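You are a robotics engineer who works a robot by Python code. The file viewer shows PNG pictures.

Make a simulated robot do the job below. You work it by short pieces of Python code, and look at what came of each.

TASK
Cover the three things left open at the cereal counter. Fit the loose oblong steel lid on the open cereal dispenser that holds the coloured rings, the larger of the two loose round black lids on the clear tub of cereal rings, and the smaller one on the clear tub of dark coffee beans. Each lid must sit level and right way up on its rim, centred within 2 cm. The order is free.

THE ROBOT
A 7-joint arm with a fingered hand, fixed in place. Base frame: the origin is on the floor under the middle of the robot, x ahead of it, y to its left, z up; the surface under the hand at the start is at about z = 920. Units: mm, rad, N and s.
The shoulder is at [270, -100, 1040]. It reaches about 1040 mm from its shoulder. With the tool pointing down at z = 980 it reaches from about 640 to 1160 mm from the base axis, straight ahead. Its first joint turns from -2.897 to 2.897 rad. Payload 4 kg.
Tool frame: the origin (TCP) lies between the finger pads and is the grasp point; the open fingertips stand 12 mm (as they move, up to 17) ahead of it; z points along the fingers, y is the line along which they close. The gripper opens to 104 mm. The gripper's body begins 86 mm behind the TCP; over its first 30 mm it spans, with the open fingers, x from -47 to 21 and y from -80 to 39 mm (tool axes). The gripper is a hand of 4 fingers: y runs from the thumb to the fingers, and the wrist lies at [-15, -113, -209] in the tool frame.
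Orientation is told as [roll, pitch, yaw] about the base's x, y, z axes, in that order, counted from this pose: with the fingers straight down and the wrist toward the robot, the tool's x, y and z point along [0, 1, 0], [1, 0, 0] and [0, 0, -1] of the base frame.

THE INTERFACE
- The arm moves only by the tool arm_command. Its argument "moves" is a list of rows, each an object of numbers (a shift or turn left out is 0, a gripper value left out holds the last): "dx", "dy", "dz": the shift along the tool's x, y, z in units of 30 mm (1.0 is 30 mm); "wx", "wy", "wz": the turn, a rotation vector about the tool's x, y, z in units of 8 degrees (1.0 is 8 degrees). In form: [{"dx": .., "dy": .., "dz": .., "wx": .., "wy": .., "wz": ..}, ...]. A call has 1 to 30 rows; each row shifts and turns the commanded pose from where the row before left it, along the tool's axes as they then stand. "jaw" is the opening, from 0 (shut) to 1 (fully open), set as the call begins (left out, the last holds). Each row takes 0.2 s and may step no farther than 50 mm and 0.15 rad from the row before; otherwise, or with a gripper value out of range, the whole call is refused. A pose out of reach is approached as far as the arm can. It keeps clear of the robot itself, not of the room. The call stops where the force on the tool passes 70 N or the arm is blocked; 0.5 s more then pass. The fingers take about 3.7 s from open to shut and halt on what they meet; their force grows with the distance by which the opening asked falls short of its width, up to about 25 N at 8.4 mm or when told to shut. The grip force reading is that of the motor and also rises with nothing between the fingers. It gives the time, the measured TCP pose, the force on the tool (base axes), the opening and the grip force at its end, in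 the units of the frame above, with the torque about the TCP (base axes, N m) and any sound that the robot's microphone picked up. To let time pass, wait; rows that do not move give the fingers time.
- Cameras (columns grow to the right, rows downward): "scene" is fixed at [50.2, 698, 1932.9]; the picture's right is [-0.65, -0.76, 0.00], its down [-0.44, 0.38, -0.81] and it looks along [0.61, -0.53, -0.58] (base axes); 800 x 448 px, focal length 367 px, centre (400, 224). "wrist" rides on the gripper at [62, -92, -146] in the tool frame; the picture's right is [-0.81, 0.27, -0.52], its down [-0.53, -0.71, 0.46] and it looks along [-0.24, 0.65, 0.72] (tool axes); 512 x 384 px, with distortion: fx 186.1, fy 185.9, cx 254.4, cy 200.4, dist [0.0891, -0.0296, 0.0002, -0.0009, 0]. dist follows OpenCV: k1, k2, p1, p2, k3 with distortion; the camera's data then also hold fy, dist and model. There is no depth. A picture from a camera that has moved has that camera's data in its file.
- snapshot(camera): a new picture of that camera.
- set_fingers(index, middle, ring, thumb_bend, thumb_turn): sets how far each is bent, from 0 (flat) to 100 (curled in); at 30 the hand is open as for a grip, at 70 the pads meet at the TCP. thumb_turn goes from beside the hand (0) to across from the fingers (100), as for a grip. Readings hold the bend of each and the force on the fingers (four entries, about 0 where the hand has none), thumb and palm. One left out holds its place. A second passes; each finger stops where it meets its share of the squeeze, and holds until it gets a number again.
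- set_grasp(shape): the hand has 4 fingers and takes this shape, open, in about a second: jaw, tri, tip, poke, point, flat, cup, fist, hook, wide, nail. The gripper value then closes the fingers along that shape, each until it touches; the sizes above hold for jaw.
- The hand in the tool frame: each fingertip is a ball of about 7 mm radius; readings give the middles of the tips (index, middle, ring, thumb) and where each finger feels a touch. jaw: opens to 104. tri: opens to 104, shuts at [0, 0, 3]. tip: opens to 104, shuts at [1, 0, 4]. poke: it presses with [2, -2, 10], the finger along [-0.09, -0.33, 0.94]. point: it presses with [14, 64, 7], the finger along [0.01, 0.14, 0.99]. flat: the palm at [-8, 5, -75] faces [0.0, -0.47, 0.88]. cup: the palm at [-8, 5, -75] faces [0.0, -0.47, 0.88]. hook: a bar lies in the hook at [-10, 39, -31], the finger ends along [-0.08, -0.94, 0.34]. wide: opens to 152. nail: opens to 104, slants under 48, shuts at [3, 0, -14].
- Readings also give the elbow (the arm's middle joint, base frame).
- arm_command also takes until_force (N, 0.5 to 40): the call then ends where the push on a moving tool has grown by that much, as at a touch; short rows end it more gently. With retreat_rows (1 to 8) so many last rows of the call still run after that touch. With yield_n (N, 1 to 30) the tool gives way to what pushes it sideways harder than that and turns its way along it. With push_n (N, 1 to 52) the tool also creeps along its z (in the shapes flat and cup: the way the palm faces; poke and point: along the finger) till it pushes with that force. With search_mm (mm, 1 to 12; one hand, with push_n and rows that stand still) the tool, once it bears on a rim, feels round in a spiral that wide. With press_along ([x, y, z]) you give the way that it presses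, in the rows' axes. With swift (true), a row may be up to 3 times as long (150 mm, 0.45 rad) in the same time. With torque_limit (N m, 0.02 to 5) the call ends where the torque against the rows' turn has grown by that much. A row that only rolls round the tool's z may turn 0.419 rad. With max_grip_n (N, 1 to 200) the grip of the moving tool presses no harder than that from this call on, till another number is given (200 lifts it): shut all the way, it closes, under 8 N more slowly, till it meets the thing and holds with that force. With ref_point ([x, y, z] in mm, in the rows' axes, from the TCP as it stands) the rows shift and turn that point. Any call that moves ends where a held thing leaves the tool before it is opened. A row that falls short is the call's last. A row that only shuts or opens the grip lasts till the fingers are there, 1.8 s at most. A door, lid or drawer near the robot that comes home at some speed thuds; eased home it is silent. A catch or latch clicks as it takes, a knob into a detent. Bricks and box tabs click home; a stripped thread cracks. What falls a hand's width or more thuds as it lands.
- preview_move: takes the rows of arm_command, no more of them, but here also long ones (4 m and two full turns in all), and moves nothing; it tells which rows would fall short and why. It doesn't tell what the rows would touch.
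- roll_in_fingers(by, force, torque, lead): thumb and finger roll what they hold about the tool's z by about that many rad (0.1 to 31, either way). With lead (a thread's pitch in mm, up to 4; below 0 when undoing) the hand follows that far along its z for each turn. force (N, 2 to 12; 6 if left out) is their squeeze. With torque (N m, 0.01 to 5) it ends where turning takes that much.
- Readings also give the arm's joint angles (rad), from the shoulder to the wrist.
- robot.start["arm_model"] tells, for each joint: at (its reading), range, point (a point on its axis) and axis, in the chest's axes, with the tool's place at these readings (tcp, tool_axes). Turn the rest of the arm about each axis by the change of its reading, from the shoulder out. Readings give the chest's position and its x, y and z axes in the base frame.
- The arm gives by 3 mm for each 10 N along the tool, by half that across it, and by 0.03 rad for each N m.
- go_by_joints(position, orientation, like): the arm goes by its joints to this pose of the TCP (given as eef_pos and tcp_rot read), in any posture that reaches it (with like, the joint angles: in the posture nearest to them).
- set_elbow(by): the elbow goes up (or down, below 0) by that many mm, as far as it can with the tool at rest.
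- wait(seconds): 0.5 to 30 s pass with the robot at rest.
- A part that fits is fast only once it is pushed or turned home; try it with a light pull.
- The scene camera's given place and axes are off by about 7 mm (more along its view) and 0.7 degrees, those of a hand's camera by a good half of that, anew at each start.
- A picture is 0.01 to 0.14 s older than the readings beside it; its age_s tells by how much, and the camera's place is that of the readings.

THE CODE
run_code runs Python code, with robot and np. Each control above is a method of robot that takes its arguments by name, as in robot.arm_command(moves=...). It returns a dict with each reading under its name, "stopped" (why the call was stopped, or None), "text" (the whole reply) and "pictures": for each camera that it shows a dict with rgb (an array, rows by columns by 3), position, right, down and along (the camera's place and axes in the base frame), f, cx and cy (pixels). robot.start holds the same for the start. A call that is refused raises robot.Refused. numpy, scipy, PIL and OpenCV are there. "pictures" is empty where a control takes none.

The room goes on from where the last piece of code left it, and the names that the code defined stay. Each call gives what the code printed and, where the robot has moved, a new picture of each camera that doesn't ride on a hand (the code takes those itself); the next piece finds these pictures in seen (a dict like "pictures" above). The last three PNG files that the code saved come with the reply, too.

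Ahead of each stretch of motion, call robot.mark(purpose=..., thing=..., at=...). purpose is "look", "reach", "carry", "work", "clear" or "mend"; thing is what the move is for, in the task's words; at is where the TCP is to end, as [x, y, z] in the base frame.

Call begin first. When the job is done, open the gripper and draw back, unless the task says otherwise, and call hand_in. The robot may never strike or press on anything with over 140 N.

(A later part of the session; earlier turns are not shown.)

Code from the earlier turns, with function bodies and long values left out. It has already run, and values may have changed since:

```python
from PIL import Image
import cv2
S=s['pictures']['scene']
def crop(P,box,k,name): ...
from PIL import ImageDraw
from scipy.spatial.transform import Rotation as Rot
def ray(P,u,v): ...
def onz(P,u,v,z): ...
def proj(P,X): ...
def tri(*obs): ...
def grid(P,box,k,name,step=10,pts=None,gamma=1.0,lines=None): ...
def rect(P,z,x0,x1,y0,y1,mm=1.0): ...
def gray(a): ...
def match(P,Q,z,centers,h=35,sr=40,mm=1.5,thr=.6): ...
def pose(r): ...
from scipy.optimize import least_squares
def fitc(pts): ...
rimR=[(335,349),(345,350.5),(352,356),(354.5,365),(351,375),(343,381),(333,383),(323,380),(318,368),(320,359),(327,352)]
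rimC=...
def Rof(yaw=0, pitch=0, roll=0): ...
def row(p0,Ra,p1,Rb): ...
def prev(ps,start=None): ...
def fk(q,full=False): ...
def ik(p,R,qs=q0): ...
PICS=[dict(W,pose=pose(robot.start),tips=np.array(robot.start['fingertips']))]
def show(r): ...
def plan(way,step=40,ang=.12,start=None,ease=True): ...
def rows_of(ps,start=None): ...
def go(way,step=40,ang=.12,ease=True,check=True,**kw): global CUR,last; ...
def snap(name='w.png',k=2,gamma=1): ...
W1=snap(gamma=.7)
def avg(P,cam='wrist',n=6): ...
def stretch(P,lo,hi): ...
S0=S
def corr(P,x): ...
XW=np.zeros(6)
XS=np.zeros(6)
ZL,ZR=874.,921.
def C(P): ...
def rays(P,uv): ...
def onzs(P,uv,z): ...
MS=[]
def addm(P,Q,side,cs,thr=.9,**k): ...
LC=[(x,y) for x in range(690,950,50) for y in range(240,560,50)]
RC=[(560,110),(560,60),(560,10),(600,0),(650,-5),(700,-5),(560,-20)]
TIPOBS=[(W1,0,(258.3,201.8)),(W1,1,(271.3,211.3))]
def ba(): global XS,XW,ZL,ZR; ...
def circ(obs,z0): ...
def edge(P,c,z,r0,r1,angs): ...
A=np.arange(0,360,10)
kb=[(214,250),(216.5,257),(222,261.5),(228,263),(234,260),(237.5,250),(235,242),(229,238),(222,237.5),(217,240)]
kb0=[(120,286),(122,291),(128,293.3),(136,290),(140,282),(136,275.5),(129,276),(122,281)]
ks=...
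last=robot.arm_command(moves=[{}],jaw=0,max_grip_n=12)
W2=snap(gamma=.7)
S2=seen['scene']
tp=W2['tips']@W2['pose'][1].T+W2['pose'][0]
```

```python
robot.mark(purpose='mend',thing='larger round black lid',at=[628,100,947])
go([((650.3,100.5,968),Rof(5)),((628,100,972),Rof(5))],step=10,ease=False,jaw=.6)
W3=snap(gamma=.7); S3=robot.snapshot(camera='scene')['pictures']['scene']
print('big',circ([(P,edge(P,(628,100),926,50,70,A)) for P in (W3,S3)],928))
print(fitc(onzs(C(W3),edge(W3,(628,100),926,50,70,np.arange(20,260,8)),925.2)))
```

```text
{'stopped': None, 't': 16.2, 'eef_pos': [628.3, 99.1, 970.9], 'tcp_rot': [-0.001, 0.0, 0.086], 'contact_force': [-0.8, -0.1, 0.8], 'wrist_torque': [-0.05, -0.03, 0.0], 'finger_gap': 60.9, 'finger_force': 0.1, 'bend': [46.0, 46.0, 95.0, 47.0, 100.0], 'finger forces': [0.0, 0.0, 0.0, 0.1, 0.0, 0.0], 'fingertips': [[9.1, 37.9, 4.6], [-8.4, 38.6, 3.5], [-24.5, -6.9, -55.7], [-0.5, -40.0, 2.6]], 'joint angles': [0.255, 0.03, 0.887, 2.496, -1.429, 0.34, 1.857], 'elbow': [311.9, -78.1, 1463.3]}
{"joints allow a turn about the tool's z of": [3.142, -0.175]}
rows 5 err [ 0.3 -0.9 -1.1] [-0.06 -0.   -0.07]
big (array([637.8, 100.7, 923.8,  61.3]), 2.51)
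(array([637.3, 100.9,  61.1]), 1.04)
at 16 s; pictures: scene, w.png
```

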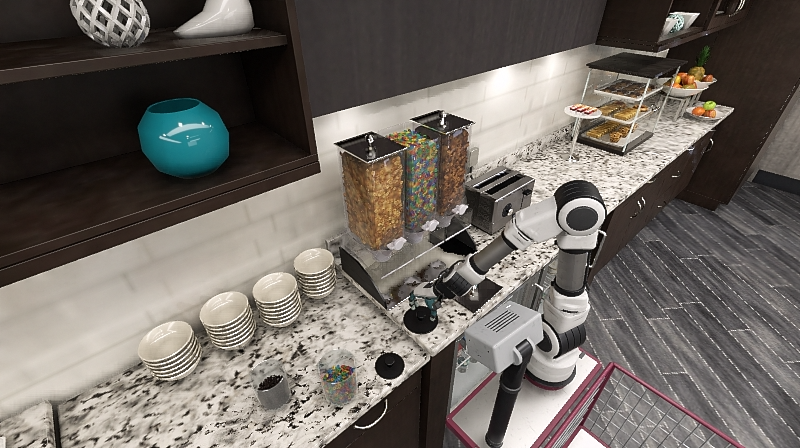

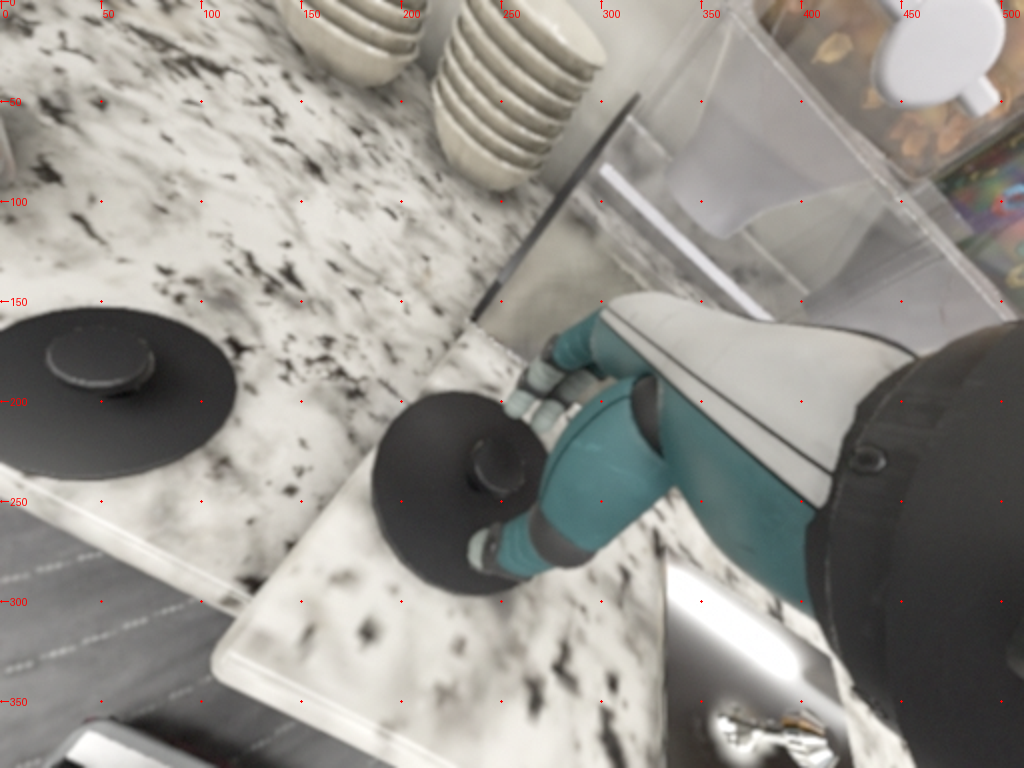

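```python
avg(W3)
def ring(c,z,r,n=48): 
    a=np.linspace(0,2*np.pi,n+1); return np.c_[c[0]+r*np.cos(a),c[1]+r*np.sin(a),np.full(n+1,z)]
def view(P,c,half=40,mm=.1):
    # upright virtual view centred on point c
    P=C(P); c=np.array(c,float); d=c-P['position']; D=np.linalg.norm(d); d/=D
    r=np.cross(d,[0,0,1]); r/=np.linalg.norm(r); dn=np.cross(d,r)
    n=int(2*half/mm); t=(np.arange(n)-n/2)*mm; U,V=np.meshgrid(t,t)
    uv=proj(P,c+U.reshape(-1,1)*r+V.reshape(-1,1)*dn).reshape(n,n,2).astype(np.float32)
    return dict(rgb=cv2.remap(P['rgb'],uv[...,0],uv[...,1],cv2.INTER_CUBIC),position=P['position'],right=r,down=dn,along=d,f=D/mm,cx=n/2,cy=n/2)
def draw(V,rings=(),col=(0,255,0)):
    im=Image.fromarray(V['rgb']); d=ImageDraw.Draw(im)
    for L in rings:
        for u,v in proj(V,L): d.ellipse([u-1,v-1,u+1,v+1],fill=col)
    return np.array(im)
def save(name,*ims): Image.fromarray(np.hstack(ims)).save(name)
cs=(598,277.6)
save('a.png',draw(stretch(view(W3,(*cs,895),35),0,130),[ring(cs,904,15)]),draw(stretch(view(W3,(637.3,100.9,940),35),0,130),[ring((637.3,100.9),950,15)]))
st=np.array([onz(C(S0),*p,926) for p in [(441.5,291),(470.5,268),(502.5,286.5),(473,312.5)]]); print(st,st.mean(0))
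ck=st.mean(0)[:2]
save('b.png',draw(view(W3,(*ck,940),50,.14),[ring(ck,926,3,8),ring(ck,960,13,24)]),draw(view(S0,(*ck,940),50,.14),[ring(ck,926,3,8),ring(ck,960,13,24)]))
```

```text
[[ 681.35450645  -47.34725918  926.        ]
 [ 691.28550424 -225.66991158  926.        ]
 [ 544.31016248 -236.41208045  926.        ]
 [ 536.79167681  -55.07125783  926.        ]] [ 613.43546249 -141.12512726  926.        ]
at 16 s; pictures: a.png, b.png
```

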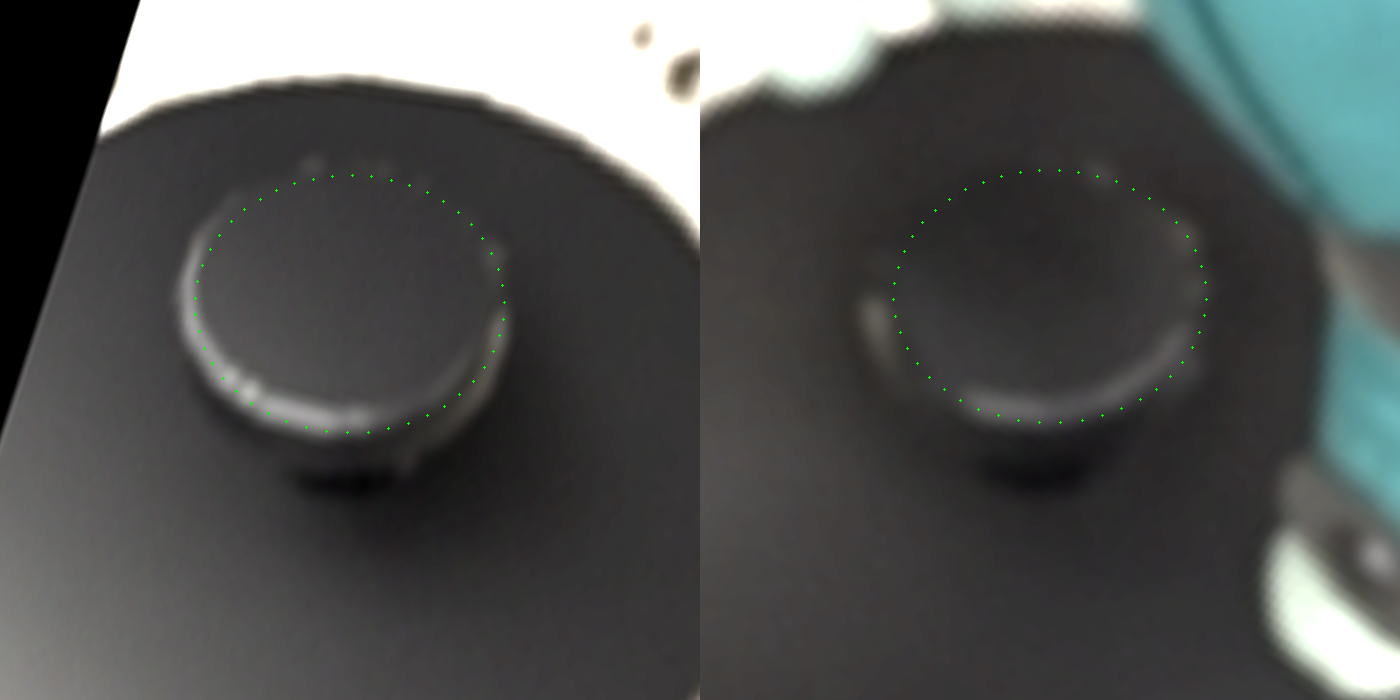

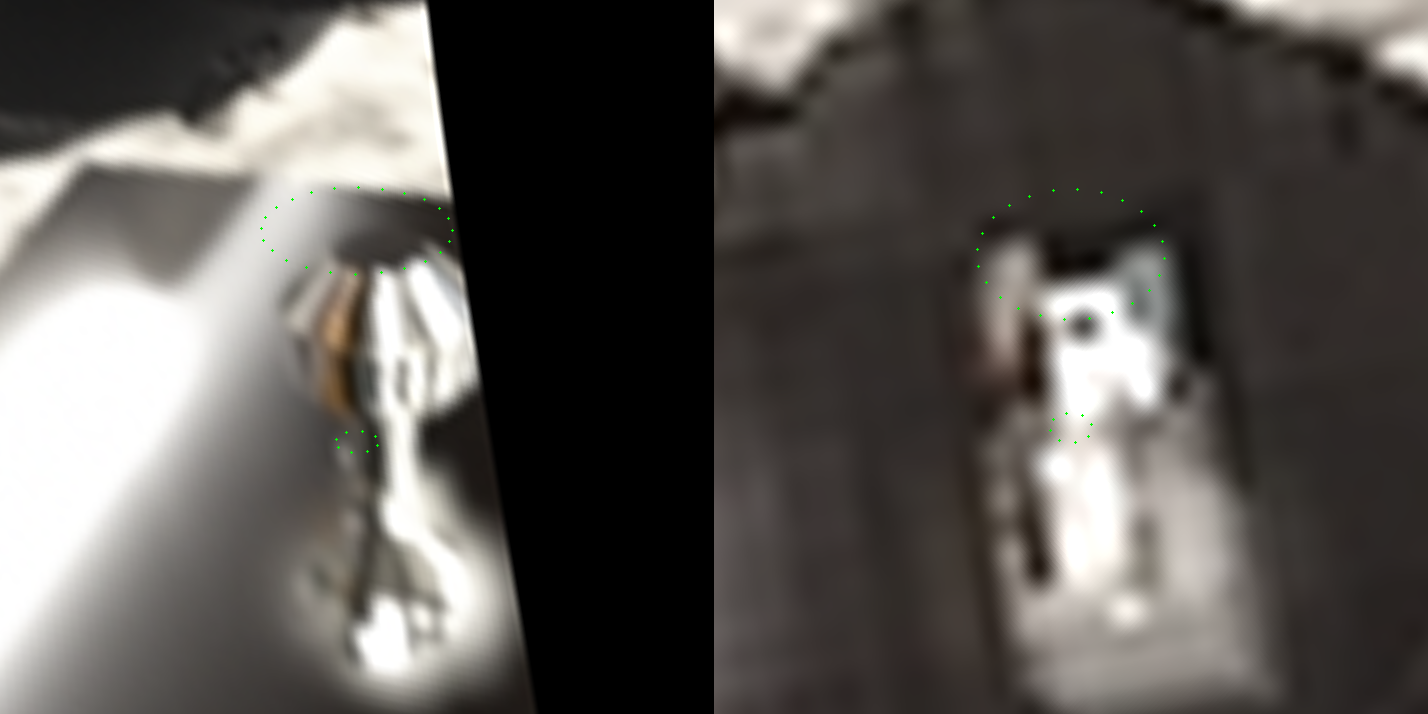

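```python
go([((636.8,101,962),Rof(5)),((636.8,101,948),Rof(5))],step=5,ease=False,until_force=6)
if not last['stopped']:
    last=robot.arm_command(moves=[{}],jaw=0,max_grip_n=12); show(last)
W4=snap(gamma=.7)
```

```text
{'stopped': None, 't': 17.8, 'eef_pos': [637.9, 101.2, 949.6], 'tcp_rot': [-0.002, 0.0, 0.086], 'contact_force': [0.6, -0.3, 0.3], 'wrist_torque': [0.0, 0.02, 0.0], 'finger_gap': 60.9, 'finger_force': 0.0, 'bend': [46.0, 46.0, 95.0, 47.0, 100.0], 'finger forces': [0.1, 0.0, 0.0, 0.1, 0.0, 0.1], 'fingertips': [[9.1, 37.9, 4.6], [-8.4, 38.6, 3.5], [-24.5, -6.9, -55.7], [-0.1, -39.1, 3.4]], 'joint angles': [0.225, 0.136, 0.878, 2.499, -1.653, 0.415, 2.061], 'elbow': [359.5, -88.4, 1457.1]}
{"joints allow a turn about the tool's z of": [3.665, -3.491]}
rows 6 err [1.1 0.2 1.6] [-0.11 -0.01 -0.07]
{'stopped': None, 't': 19.9, 'eef_pos': [638.2, 101.4, 949.2], 'tcp_rot': [-0.001, 0.0, 0.088], 'contact_force': [0.2, -0.4, 0.2], 'wrist_torque': [0.02, -0.04, 0.01], 'finger_gap': 23.1, 'finger_force': 12.5, 'bend': [61.0, 61.0, 98.0, 60.0, 100.0], 'finger forces': [5.7, 5.1, 0.1, 0.0, 10.4, 0.0], 'fingertips': [[9.1, 17.8, 4.6], [-8.6, 18.6, 3.6], [-25.4, -7.0, -60.8], [0.1, -21.8, 3.4]], 'joint angles': [0.225, 0.138, 0.878, 2.499, -1.656, 0.417, 2.065], 'elbow': [357.6, -89.1, 1457.1]}
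{'mean force': [0.02, 0.08, -0.04], 'touch': [[7.0, 13.5, 5.0], [-5.5, 14.2, 4.5], None, [0.0, -16.1, 3.2]], "joints allow a turn about the tool's z of": [3.665, -3.491]}
at 20 s; pictures: scene, w.png
```

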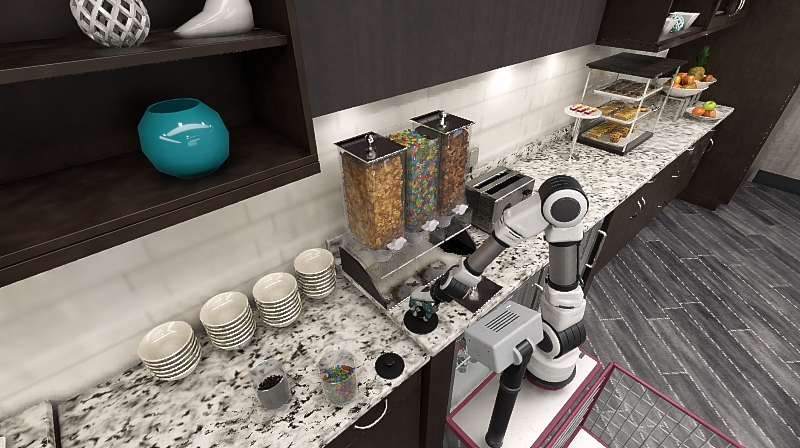

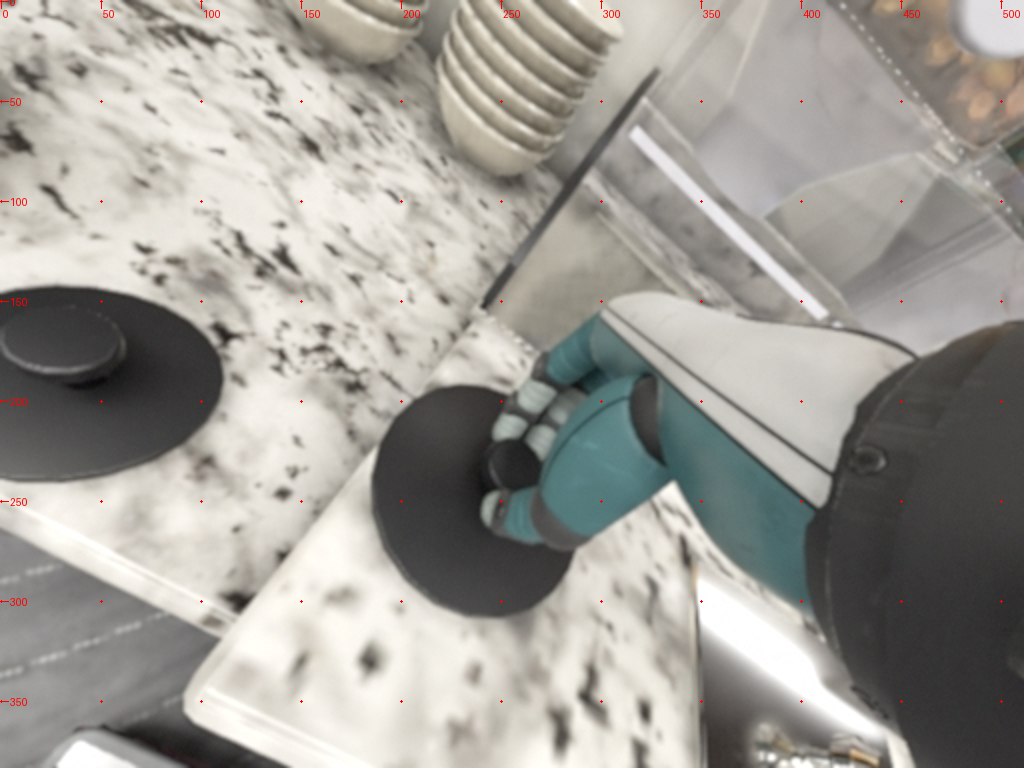

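```python
for z in (980,1000,1020): print(z,fitc(onzs(C(S0),rimR,z)),fitc(onzs(C(S0),rimC,z)))
robot.mark(purpose='carry',thing='larger round black lid',at=[630,438,1028])
go([((636.8,103,990),Rof(5)),((634,200,1075),Rof(10)),((630,360,1085),Rof(20))],step=22)
W5=avg(snap(gamma=.9))
```

```text
980 (array([646.8, 434.9,  54.5]), 1.42) (array([755.3, 598.5,  48.2]), 2.45)
1000 (array([634.3, 440.4,  53.3]), 1.39) (array([740.5, 600.6,  47.2]), 2.4)
1020 (array([621.7, 445.9,  52.2]), 1.36) (array([725.7, 602.7,  46.2]), 2.35)
{'stopped': None, 't': 24.0, 'eef_pos': [630.4, 360.5, 1084.8], 'tcp_rot': [0.0, -0.004, 0.348], 'contact_force': [-0.9, 0.8, -1.6], 'wrist_torque': [0.02, 0.01, 0.01], 'finger_gap': 24.0, 'finger_force': 11.9, 'bend': [61.0, 62.0, 100.0, 60.0, 100.0], 'finger forces': [6.0, 4.6, 0.0, 0.1, 10.8, 0.0], 'fingertips': [[9.1, 17.8, 4.6], [-9.4, 18.4, 4.3], [-25.9, -4.0, -66.4], [0.1, -21.8, 3.4]], 'joint angles': [-0.223, 0.347, 0.97, 1.857, -1.052, 0.841, 1.393], 'elbow': [425.1, -29.5, 1431.6]}
{'touch': [[6.6, 13.4, 3.7], [-7.0, 14.5, 5.1], None, [0.1, -15.7, 3.7]], "joints allow a turn about the tool's z of": [2.269, -3.142]}
rows 18 err [ 0.4  0.5 -0.2] [ 0.08 -0.22 -0.06]
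at 24 s; pictures: scene, w.png
```

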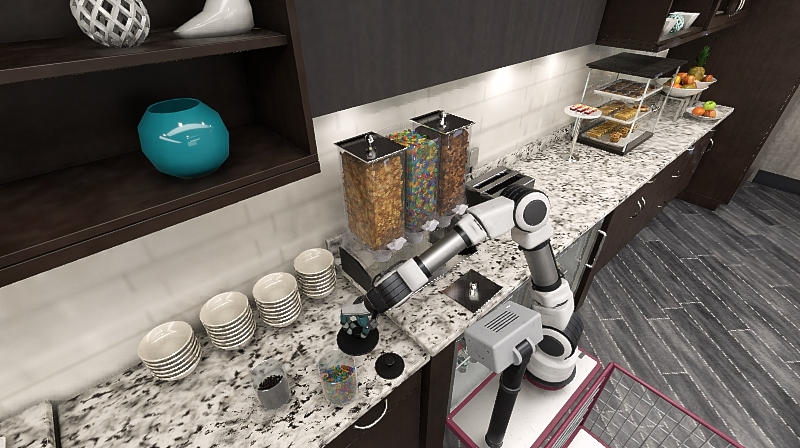

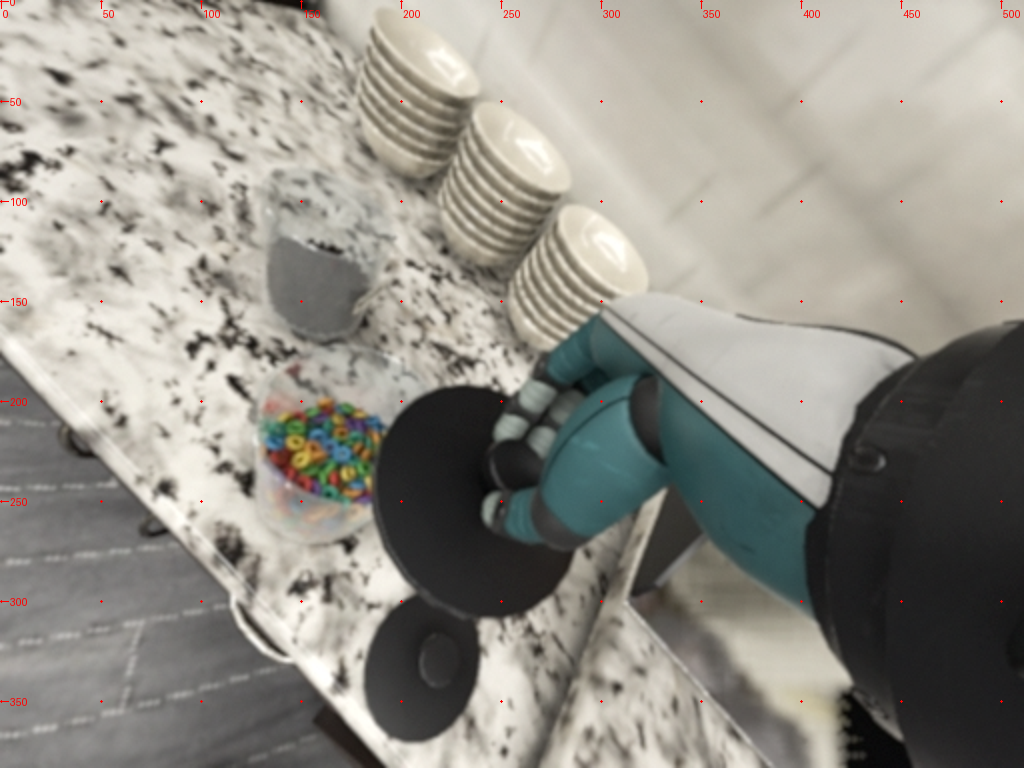

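```python
S5=avg(dict(seen['scene']),'scene')
cs2=[(560,560),(620,560),(570,620),(630,640),(560,520),(700,700),(640,700),(780,720),(850,740),(570,350)]
addm(W5,S0,'L',cs2,h=28,thr=.85); addm(W3,S0,'L',LC); addm(W3,W1,'L',LC); addm(W3,S0,'R',RC[:4],h=24,thr=.85)
ba()
grid(C(W5),(115,160,230,280),9,'a.png',pts=ring((634.3,440.4),1000,53.3,24),gamma=1.5)
grid(C(W5),(115,70,210,180),9,'b.png',pts=ring((740.5,600.6),1000,47,24),gamma=1.5)
grid(C(S5),(240,340,365,415),11,'c.png',gamma=1.3)
```

```text
L 5
L 26
L 31
R 3
XW [-0.6527  2.7672 -0.8563  0.0022 -0.0072  0.0083] XS [ 2.9911  2.1205 -5.7082 -0.     -0.0044  0.0082] 874.5195948186071 920.5929961624829 rms 0.5142939838106052
at 24 s; pictures: a.png, b.png, c.png
```

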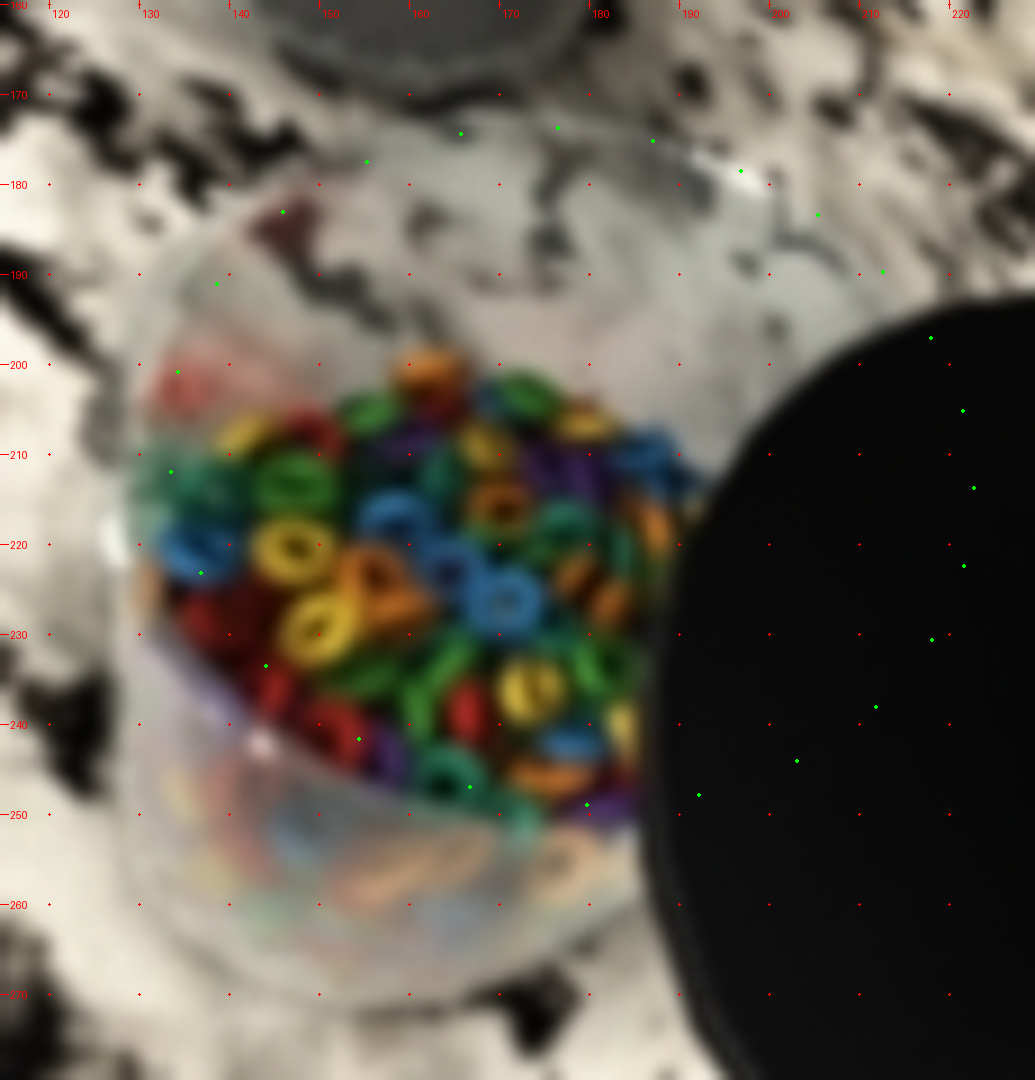

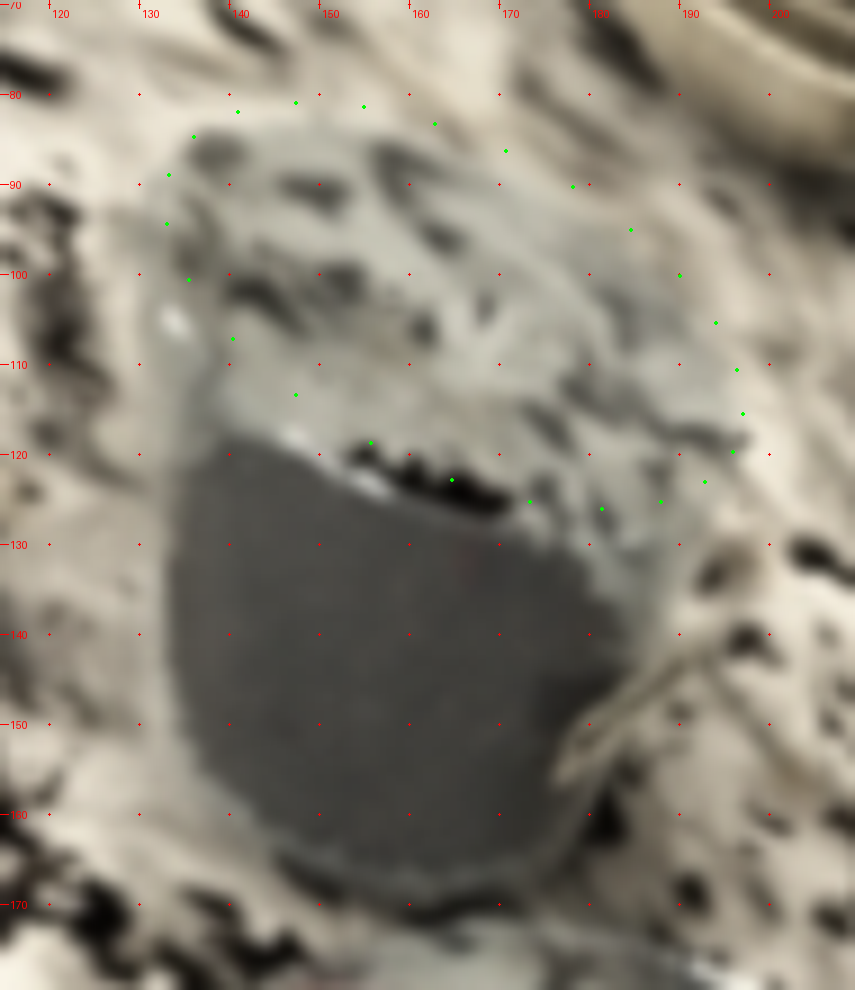

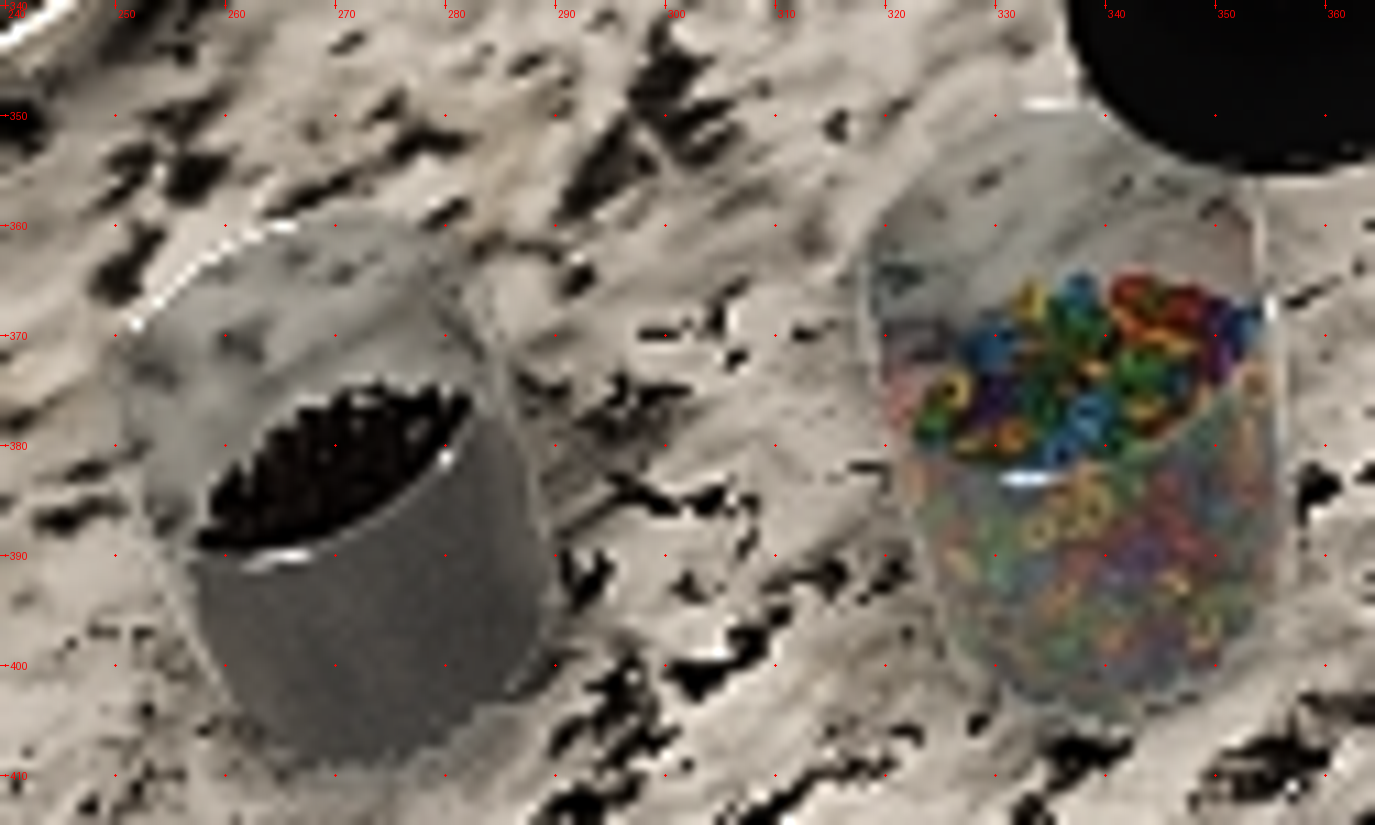

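```python
wR=[(127,219),(128,203),(133,190),(143,181),(155,175),(170,172.5),(183,174),(196,179.3),(207,187),(132,232),(143.5,242),(157,247.5),(170,250.7),(182,251.5)]
wC=[(134,105),(131,96),(133,88),(140,84),(150,83.5),(162,87),(175,92.5),(187,101),(194,111),(195,121),(191,129),(182,131.5),(170,128.5),(156,123.5),(147.5,118.3)]
print(circ([(W5,wR),(S0,rimR)],1000)); print(circ([(W5,wC),(S0,rimC)],1000))
for a,b,zs in ((wR,rimR,(995,1000,1005)),(wC,rimC,(990,995,1000))):
  for z in zs:
    print(z,[np.round(np.hstack(cv2.fitEllipse(onzs(C(P),u,z)[:,:2].astype(np.float32))),1) for P,u in ((W5,a),(S0,b))])
save('a.png',rect(C(W5),1000,550,820,360,680,.45),rect(C(S5),1000,550,820,360,680,.45))
print('lid in hand',fitc(onzs(C(W5),edge(W5,(630,360),1061,52,68,np.arange(100,250,8)),1061)))
print('small',circ([(P,edge(P,(598,277),880,40,56,A)) for P in (W5,W3,S5)],882))
```

```text
(array([ 628. ,  441.9, 1004.4,   53.4]), 1.35)
(array([742.8, 603. , 990.6,  48.7]), 2.57)
995 [array([631.4, 445. , 108.2, 112.3, 120.1]), array([635.3, 439.9, 103.8, 110.8,  75.2])]
1000 [array([629. , 443.7, 105.9, 109.9, 120.1]), array([632.2, 441.3, 103.3, 110.2,  75.2])]
1005 [array([626.6, 442.5, 103.6, 107.5, 120.1]), array([629. , 442.7, 102.7, 109.6,  75.2])]
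990 [array([742.1, 603.4,  95.5, 101.1,   5. ]), array([745.4, 601. ,  88.5, 100.4,  93.9])]
995 [array([737.4, 598.8,  93.5,  99. ,   5. ]), array([741.7, 601.5,  88. ,  99.9,  93.9])]
1000 [array([732.8, 594.3,  91.5,  96.9,   5. ]), array([738. , 602. ,  87.6,  99.4,  93.9])]
lid in hand (array([627.5, 360.6,  59.4]), 0.3)
small (array([596.4, 278.6, 877.7,  48.3]), 0.92)
at 24 s; pictures: a.png
```

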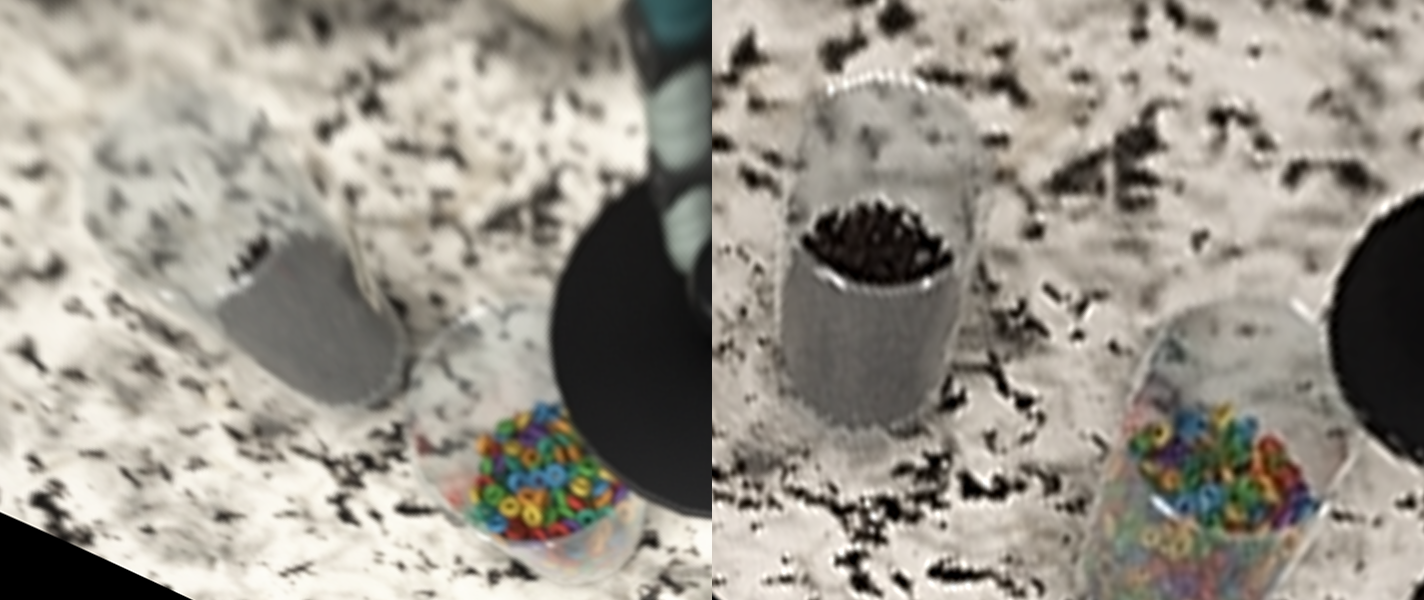

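```python
robot.mark(purpose='carry',thing='larger round black lid',at=[630,442,1031])
go([((629.6,430,1066),Rof(20)),((629.6,442,1047),Rof(20))],step=18)
go([((629.6,442,1022),Rof(20))],step=2.5,ease=False,until_force=2.5)
W6=avg(snap(gamma=.9)); S6=robot.snapshot(camera='scene')['pictures']['scene']
grid(C(S6),(290,310,400,415),9,'a.png',gamma=.8)
```

```text
{'stopped': None, 't': 26.0, 'eef_pos': [629.9, 442.6, 1047.2], 'tcp_rot': [0.001, -0.005, 0.347], 'contact_force': [-0.1, 0.1, 0.1], 'wrist_torque': [-0.01, 0.02, 0.01], 'finger_gap': 24.0, 'finger_force': 11.9, 'bend': [62.0, 62.0, 100.0, 60.0, 100.0], 'finger forces': [6.0, 4.7, 0.1, 0.1, 10.8, 0.1], 'fingertips': [[9.1, 17.8, 4.6], [-9.4, 18.4, 4.3], [-25.9, -4.0, -66.4], [0.1, -21.8, 3.4]], 'joint angles': [-0.463, 0.553, 0.883, 1.686, -1.201, 0.958, 1.515], 'elbow': [474.7, 34.9, 1388.9]}
{'touch': [[7.6, 13.0, 4.1], [-6.8, 14.2, 4.0], None, [0.3, -15.6, 4.0]], "joints allow a turn about the tool's z of": [1.745, -2.967]}
rows 8 err [0.3 0.6 0.2] [ 0.15 -0.25 -0.12]
{'stopped': "stopped in row 8: the force on the tool changed by as much as was asked; the commanded pose now lies on the row's line, as far along as the tool got", 't': 28.0, 'eef_pos': [631.2, 442.6, 1033.3], 'tcp_rot': [0.001, -0.003, 0.35], 'contact_force': [-0.1, 1.0, 0.1], 'wrist_torque': [0.0, -0.01, -0.01], 'finger_gap': 23.9, 'finger_force': 11.8, 'bend': [62.0, 62.0, 100.0, 61.0, 100.0], 'finger forces': [5.5, 5.6, 0.1, 0.0, 11.2, 0.0], 'fingertips': [[9.1, 17.8, 4.6], [-9.4, 18.4, 4.3], [-25.9, -4.0, -66.4], [-1.5, -21.5, 2.8]], 'joint angles': [-0.461, 0.574, 0.887, 1.703, -1.239, 0.953, 1.55], 'elbow': [482.8, 38.3, 1383.1]}
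{'touch': [[6.6, 13.0, 4.3], [-6.6, 13.9, 3.9], None, [-1.2, -16.1, 4.3]], "joints allow a turn about the tool's z of": [1.92, -2.967], 'stopped in row 8': "the force on the tool changed by as much as was asked; the commanded pose now lies on the row's line, as far along as the tool got"}
rows 10 err [ 1.6  0.6 11.3] [ 0.11 -0.14  0.05]
at 28 s; pictures: scene, w.png, a.png
```

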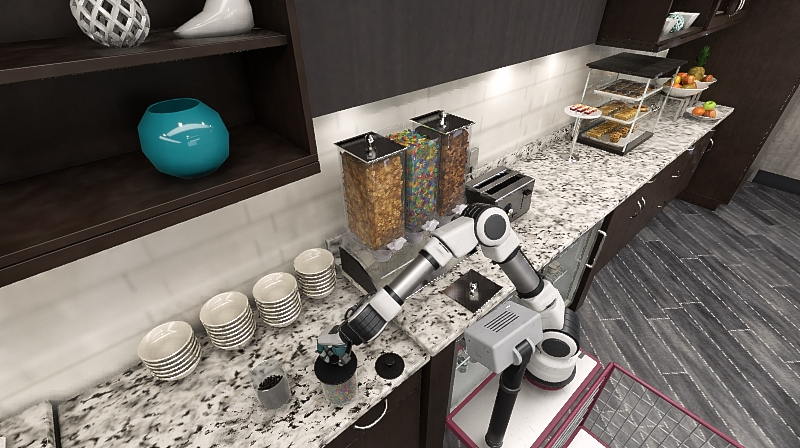

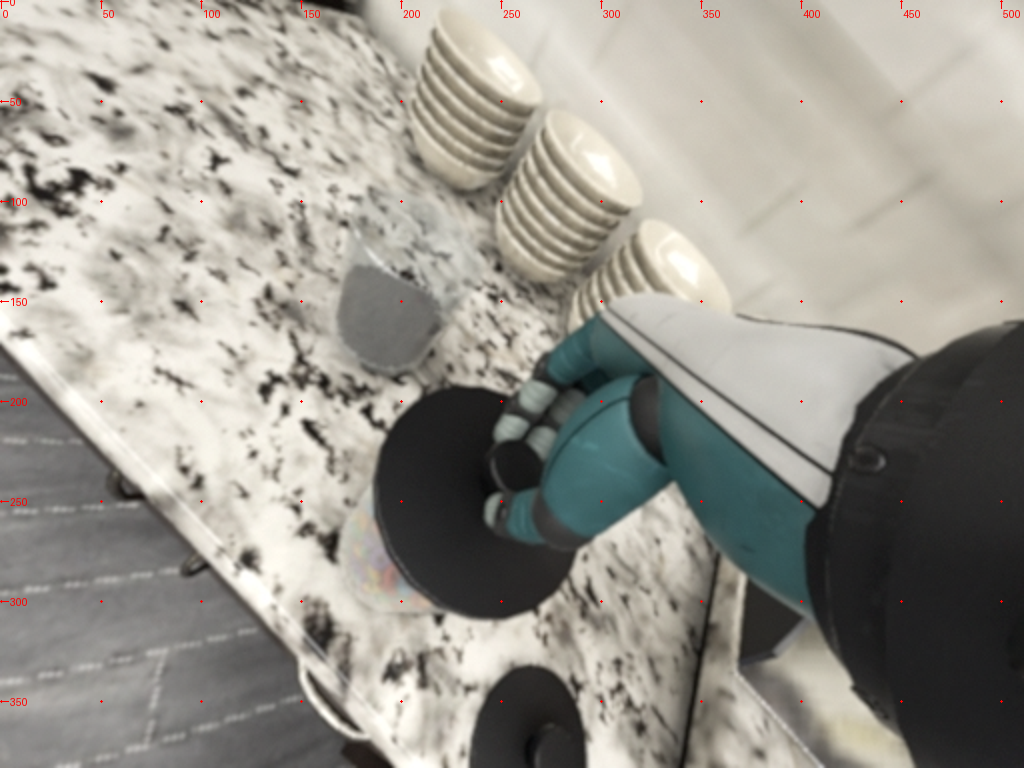

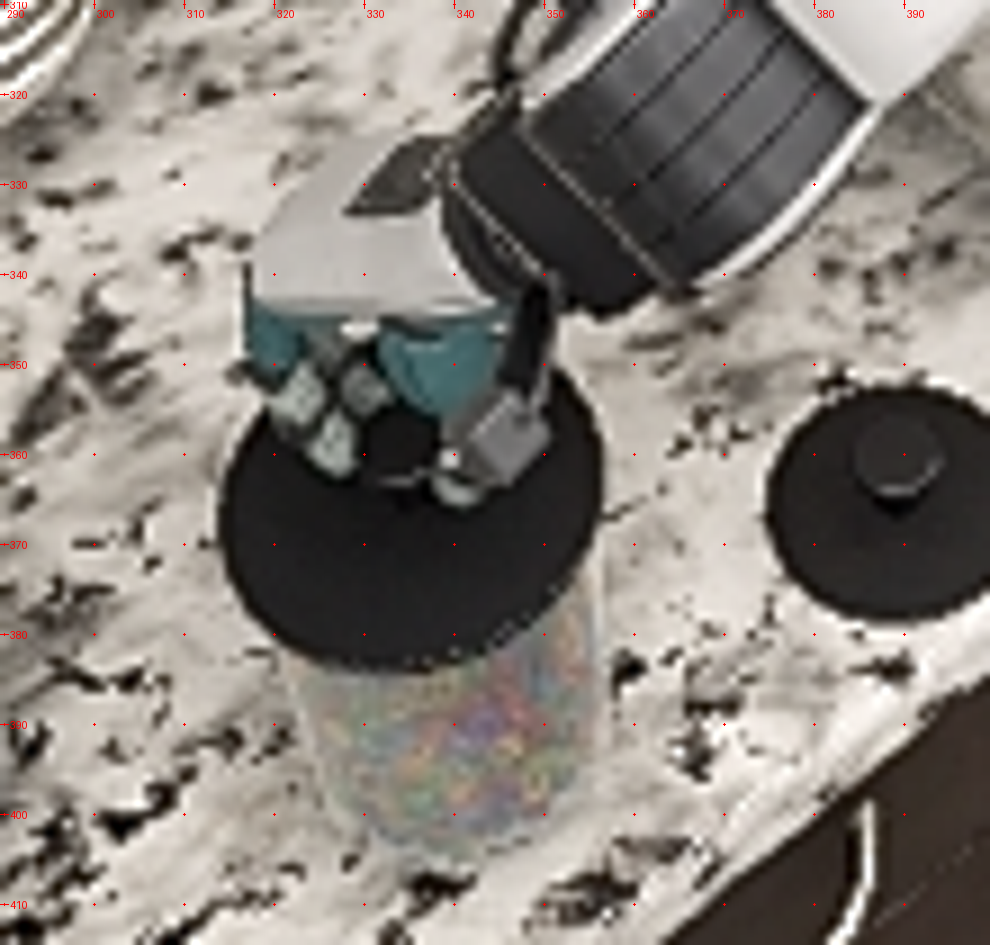

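```python
CUR=(np.array([629.6,442,1033.3]),Rof(20))
robot.mark(purpose='clear',thing='larger round black lid',at=[629,440,1068])
last=robot.arm_command(moves=[{}],jaw=.58); show(last)
go([((629,440,1068),Rof(20))],step=14,ease=False)
robot.mark(purpose='reach',thing='smaller round black lid',at=[597,278,903])
go([((608,330,1060),Rof(14)),((597,280,995),Rof(10)),((597,278,940),Rof(10))],step=22)
W7=avg(snap(gamma=.8)); S7=avg(robot.snapshot(camera='scene')['pictures']['scene'],'scene')
grid(C(S7),(290,310,420,415),9,'a.png',gamma=.8,pts=ring((628.5,442.5),1005,54,24))
print('small',fitc(onzs(C(W7),edge(W7,(597,278),878,40,56,np.arange(0,200,8)),878)))
print('big on tub',fitc(onzs(C(S7),edge(S7,(629,442),1009,50,70,A),1009)))
```

```text
{'stopped': None, 't': 29.3, 'eef_pos': [630.9, 442.8, 1033.2], 'tcp_rot': [0.001, -0.003, 0.35], 'contact_force': [0.8, 1.5, 0.6], 'wrist_torque': [0.02, -0.05, 0.0], 'finger_gap': 61.0, 'finger_force': 0.1, 'bend': [47.0, 47.0, 96.0, 46.0, 100.0], 'finger forces': [0.0, 0.0, 0.0, 0.0, 0.0, 0.1], 'fingertips': [[9.3, 36.2, 4.0], [-8.8, 37.6, 3.5], [-25.2, -6.8, -55.8], [0.5, -39.3, 3.0]], 'joint angles': [-0.461, 0.574, 0.887, 1.703, -1.239, 0.951, 1.552], 'elbow': [482.8, 38.3, 1383.1]}
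{'mean force': [0.13, -0.12, 0.22], "joints allow a turn about the tool's z of": [1.92, -2.967]}
{'stopped': None, 't': 30.2, 'eef_pos': [628.8, 438.9, 1068.7], 'tcp_rot': [0.001, -0.005, 0.35], 'contact_force': [-0.2, 0.4, -0.9], 'wrist_torque': [-0.01, -0.02, 0.0], 'finger_gap': 61.5, 'finger_force': 0.1, 'bend': [47.0, 47.0, 95.0, 46.0, 100.0], 'finger forces': [0.1, 0.0, 0.0, 0.0, 0.0, 0.0], 'fingertips': [[9.3, 36.2, 4.0], [-8.8, 37.6, 3.5], [-25.2, -6.8, -55.0], [0.5, -39.3, 3.0]], 'joint angles': [-0.44, 0.534, 0.915, 1.665, -1.169, 0.984, 1.473], 'elbow': [470.7, 34.3, 1394.3]}
{"joints allow a turn about the tool's z of": [1.745, -2.967]}
rows 3 err [-0.2 -1.1  0.7] [ 0.15 -0.25  0.05]
{'stopped': None, 't': 33.4, 'eef_pos': [597.7, 276.8, 939.5], 'tcp_rot': [0.003, -0.001, 0.174], 'contact_force': [-0.1, 0.0, -0.1], 'wrist_torque': [0.02, 0.01, 0.01], 'finger_gap': 61.5, 'finger_force': 0.0, 'bend': [47.0, 47.0, 95.0, 46.0, 100.0], 'finger forces': [0.1, 0.0, 0.0, 0.0, 0.1, 0.1], 'fingertips': [[9.3, 36.2, 4.0], [-8.8, 37.6, 3.5], [-25.2, -6.8, -55.0], [0.5, -39.3, 3.0]], 'joint angles': [-0.312, 0.389, 0.813, 2.246, -1.471, 0.75, 2.077], 'elbow': [438.2, -17.1, 1417.0]}
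{"joints allow a turn about the tool's z of": [2.443, -3.491]}
rows 14 err [ 0.7 -1.2 -0.5] [ 0.18 -0.03 -0.03]
small (array([597.6, 276.8,  48.5]), 0.39)
big on tub (array([630. , 443.1,  61.1]), 0.58)
at 33 s; pictures: scene, w.png, a.png
```

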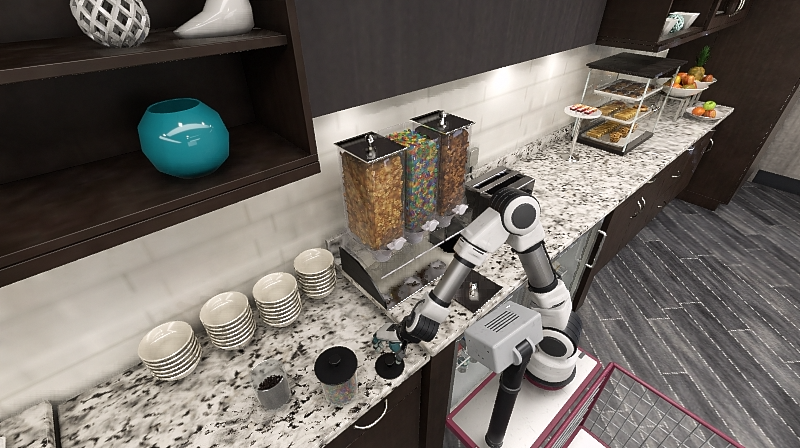

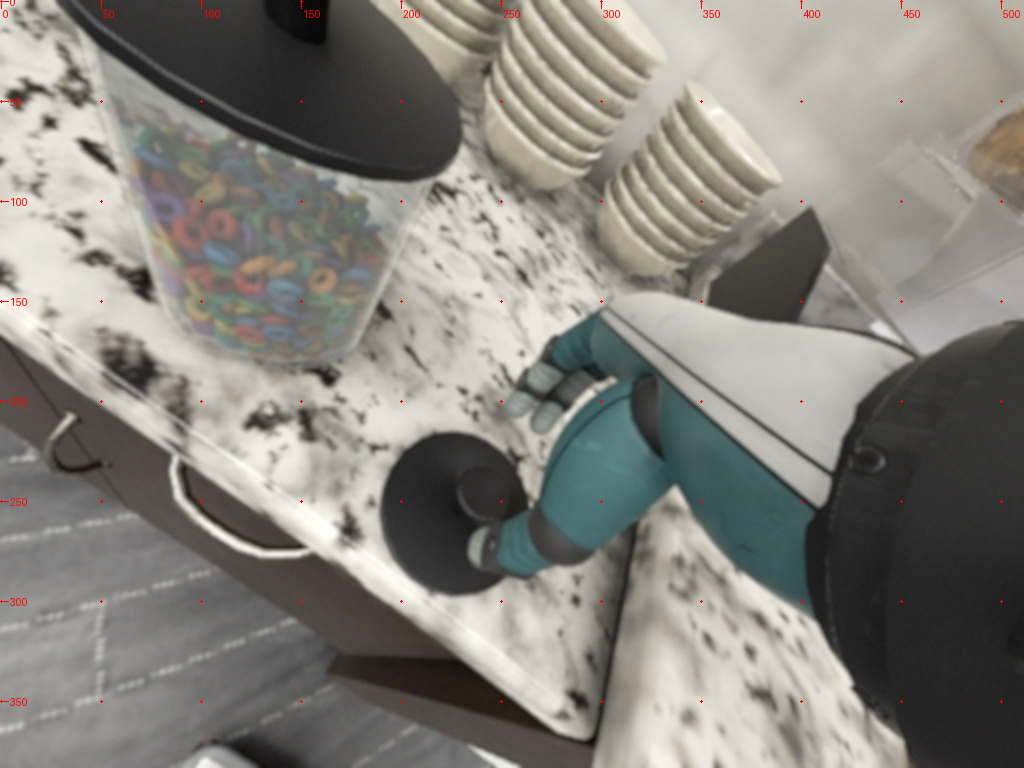

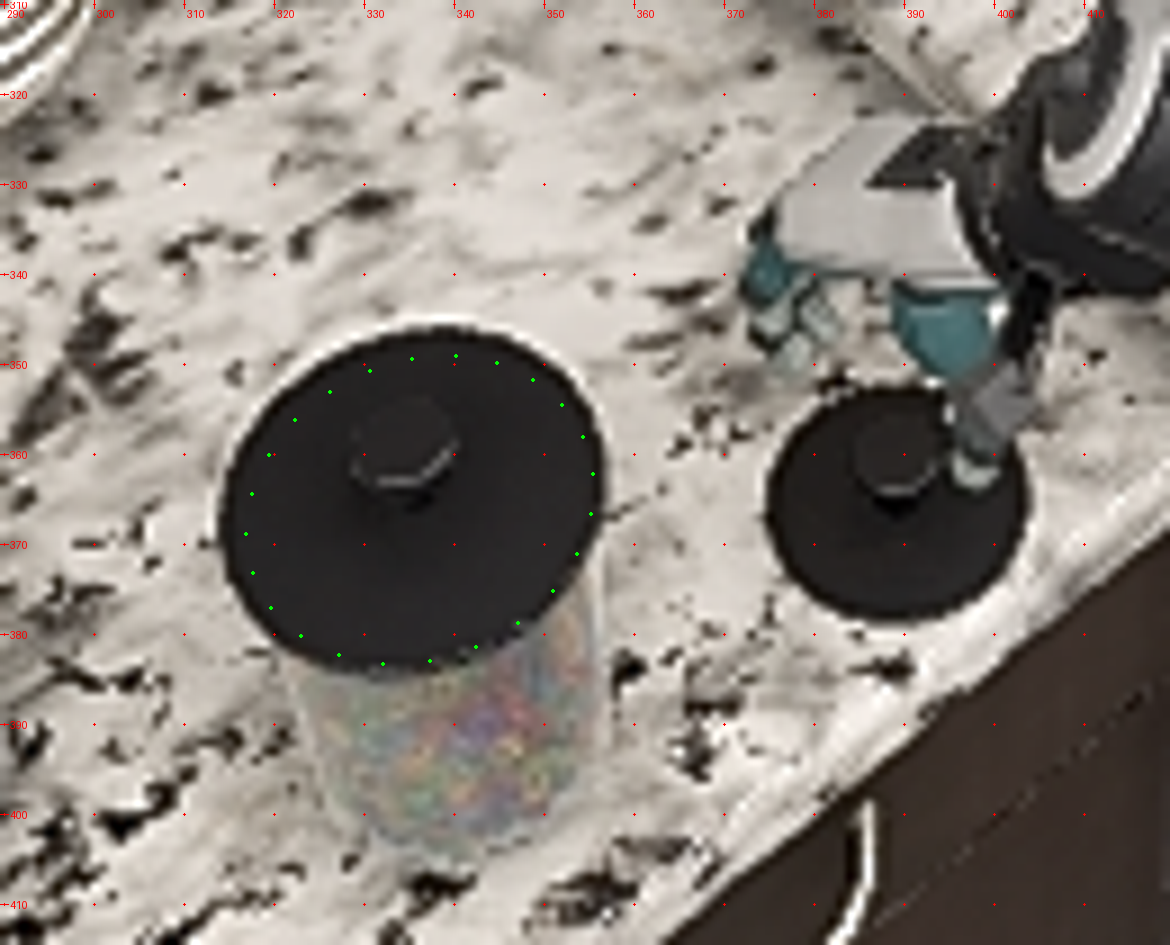

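```python
go([((597,278,903),Rof(10))],step=5,ease=False,until_force=6,jaw=.5)
if not last['stopped']:
    last=robot.arm_command(moves=[{}],jaw=0,max_grip_n=12); show(last)
W8=snap(gamma=.8)
```

```text
{'stopped': None, 't': 35.5, 'eef_pos': [597.6, 277.4, 903.2], 'tcp_rot': [0.003, 0.001, 0.175], 'contact_force': [0.4, -0.2, 0.2], 'wrist_torque': [-0.05, 0.02, 0.01], 'finger_gap': 51.5, 'finger_force': 0.0, 'bend': [50.0, 50.0, 95.0, 51.0, 100.0], 'finger forces': [0.0, 0.0, 0.0, 0.0, 0.0, 0.1], 'fingertips': [[8.6, 33.9, 4.7], [-9.0, 32.8, 3.1], [-25.6, -7.2, -56.3], [-0.2, -33.6, 2.0]], 'joint angles': [-0.358, 0.471, 0.768, 2.271, -1.609, 0.773, 2.217], 'elbow': [462.7, 0.6, 1404.5]}
{"joints allow a turn about the tool's z of": [2.443, -3.665]}
rows 8 err [ 0.6 -0.6  0.2] [0.16 0.09 0.03]
{'stopped': None, 't': 37.4, 'eef_pos': [597.6, 277.5, 903.2], 'tcp_rot': [0.003, 0.001, 0.175], 'contact_force': [-0.6, 0.2, -0.2], 'wrist_torque': [0.01, 0.0, -0.03], 'finger_gap': 23.6, 'finger_force': 11.9, 'bend': [61.0, 61.0, 99.0, 60.0, 100.0], 'finger forces': [5.7, 5.2, 0.1, 0.0, 12.0, 0.1], 'fingertips': [[10.1, 18.0, 3.3], [-9.0, 18.4, 3.8], [-24.5, -6.5, -61.6], [-0.7, -20.5, 3.5]], 'joint angles': [-0.358, 0.471, 0.768, 2.271, -1.609, 0.773, 2.217], 'elbow': [462.7, 0.6, 1404.5]}
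{'mean force': [0.08, -0.03, 0.08], 'touch': [[7.1, 14.6, 4.8], [-8.0, 14.6, 4.6], None, [0.7, -16.9, 3.4]], "joints allow a turn about the tool's z of": [2.443, -3.665]}
at 37 s; pictures: scene, w.png
```

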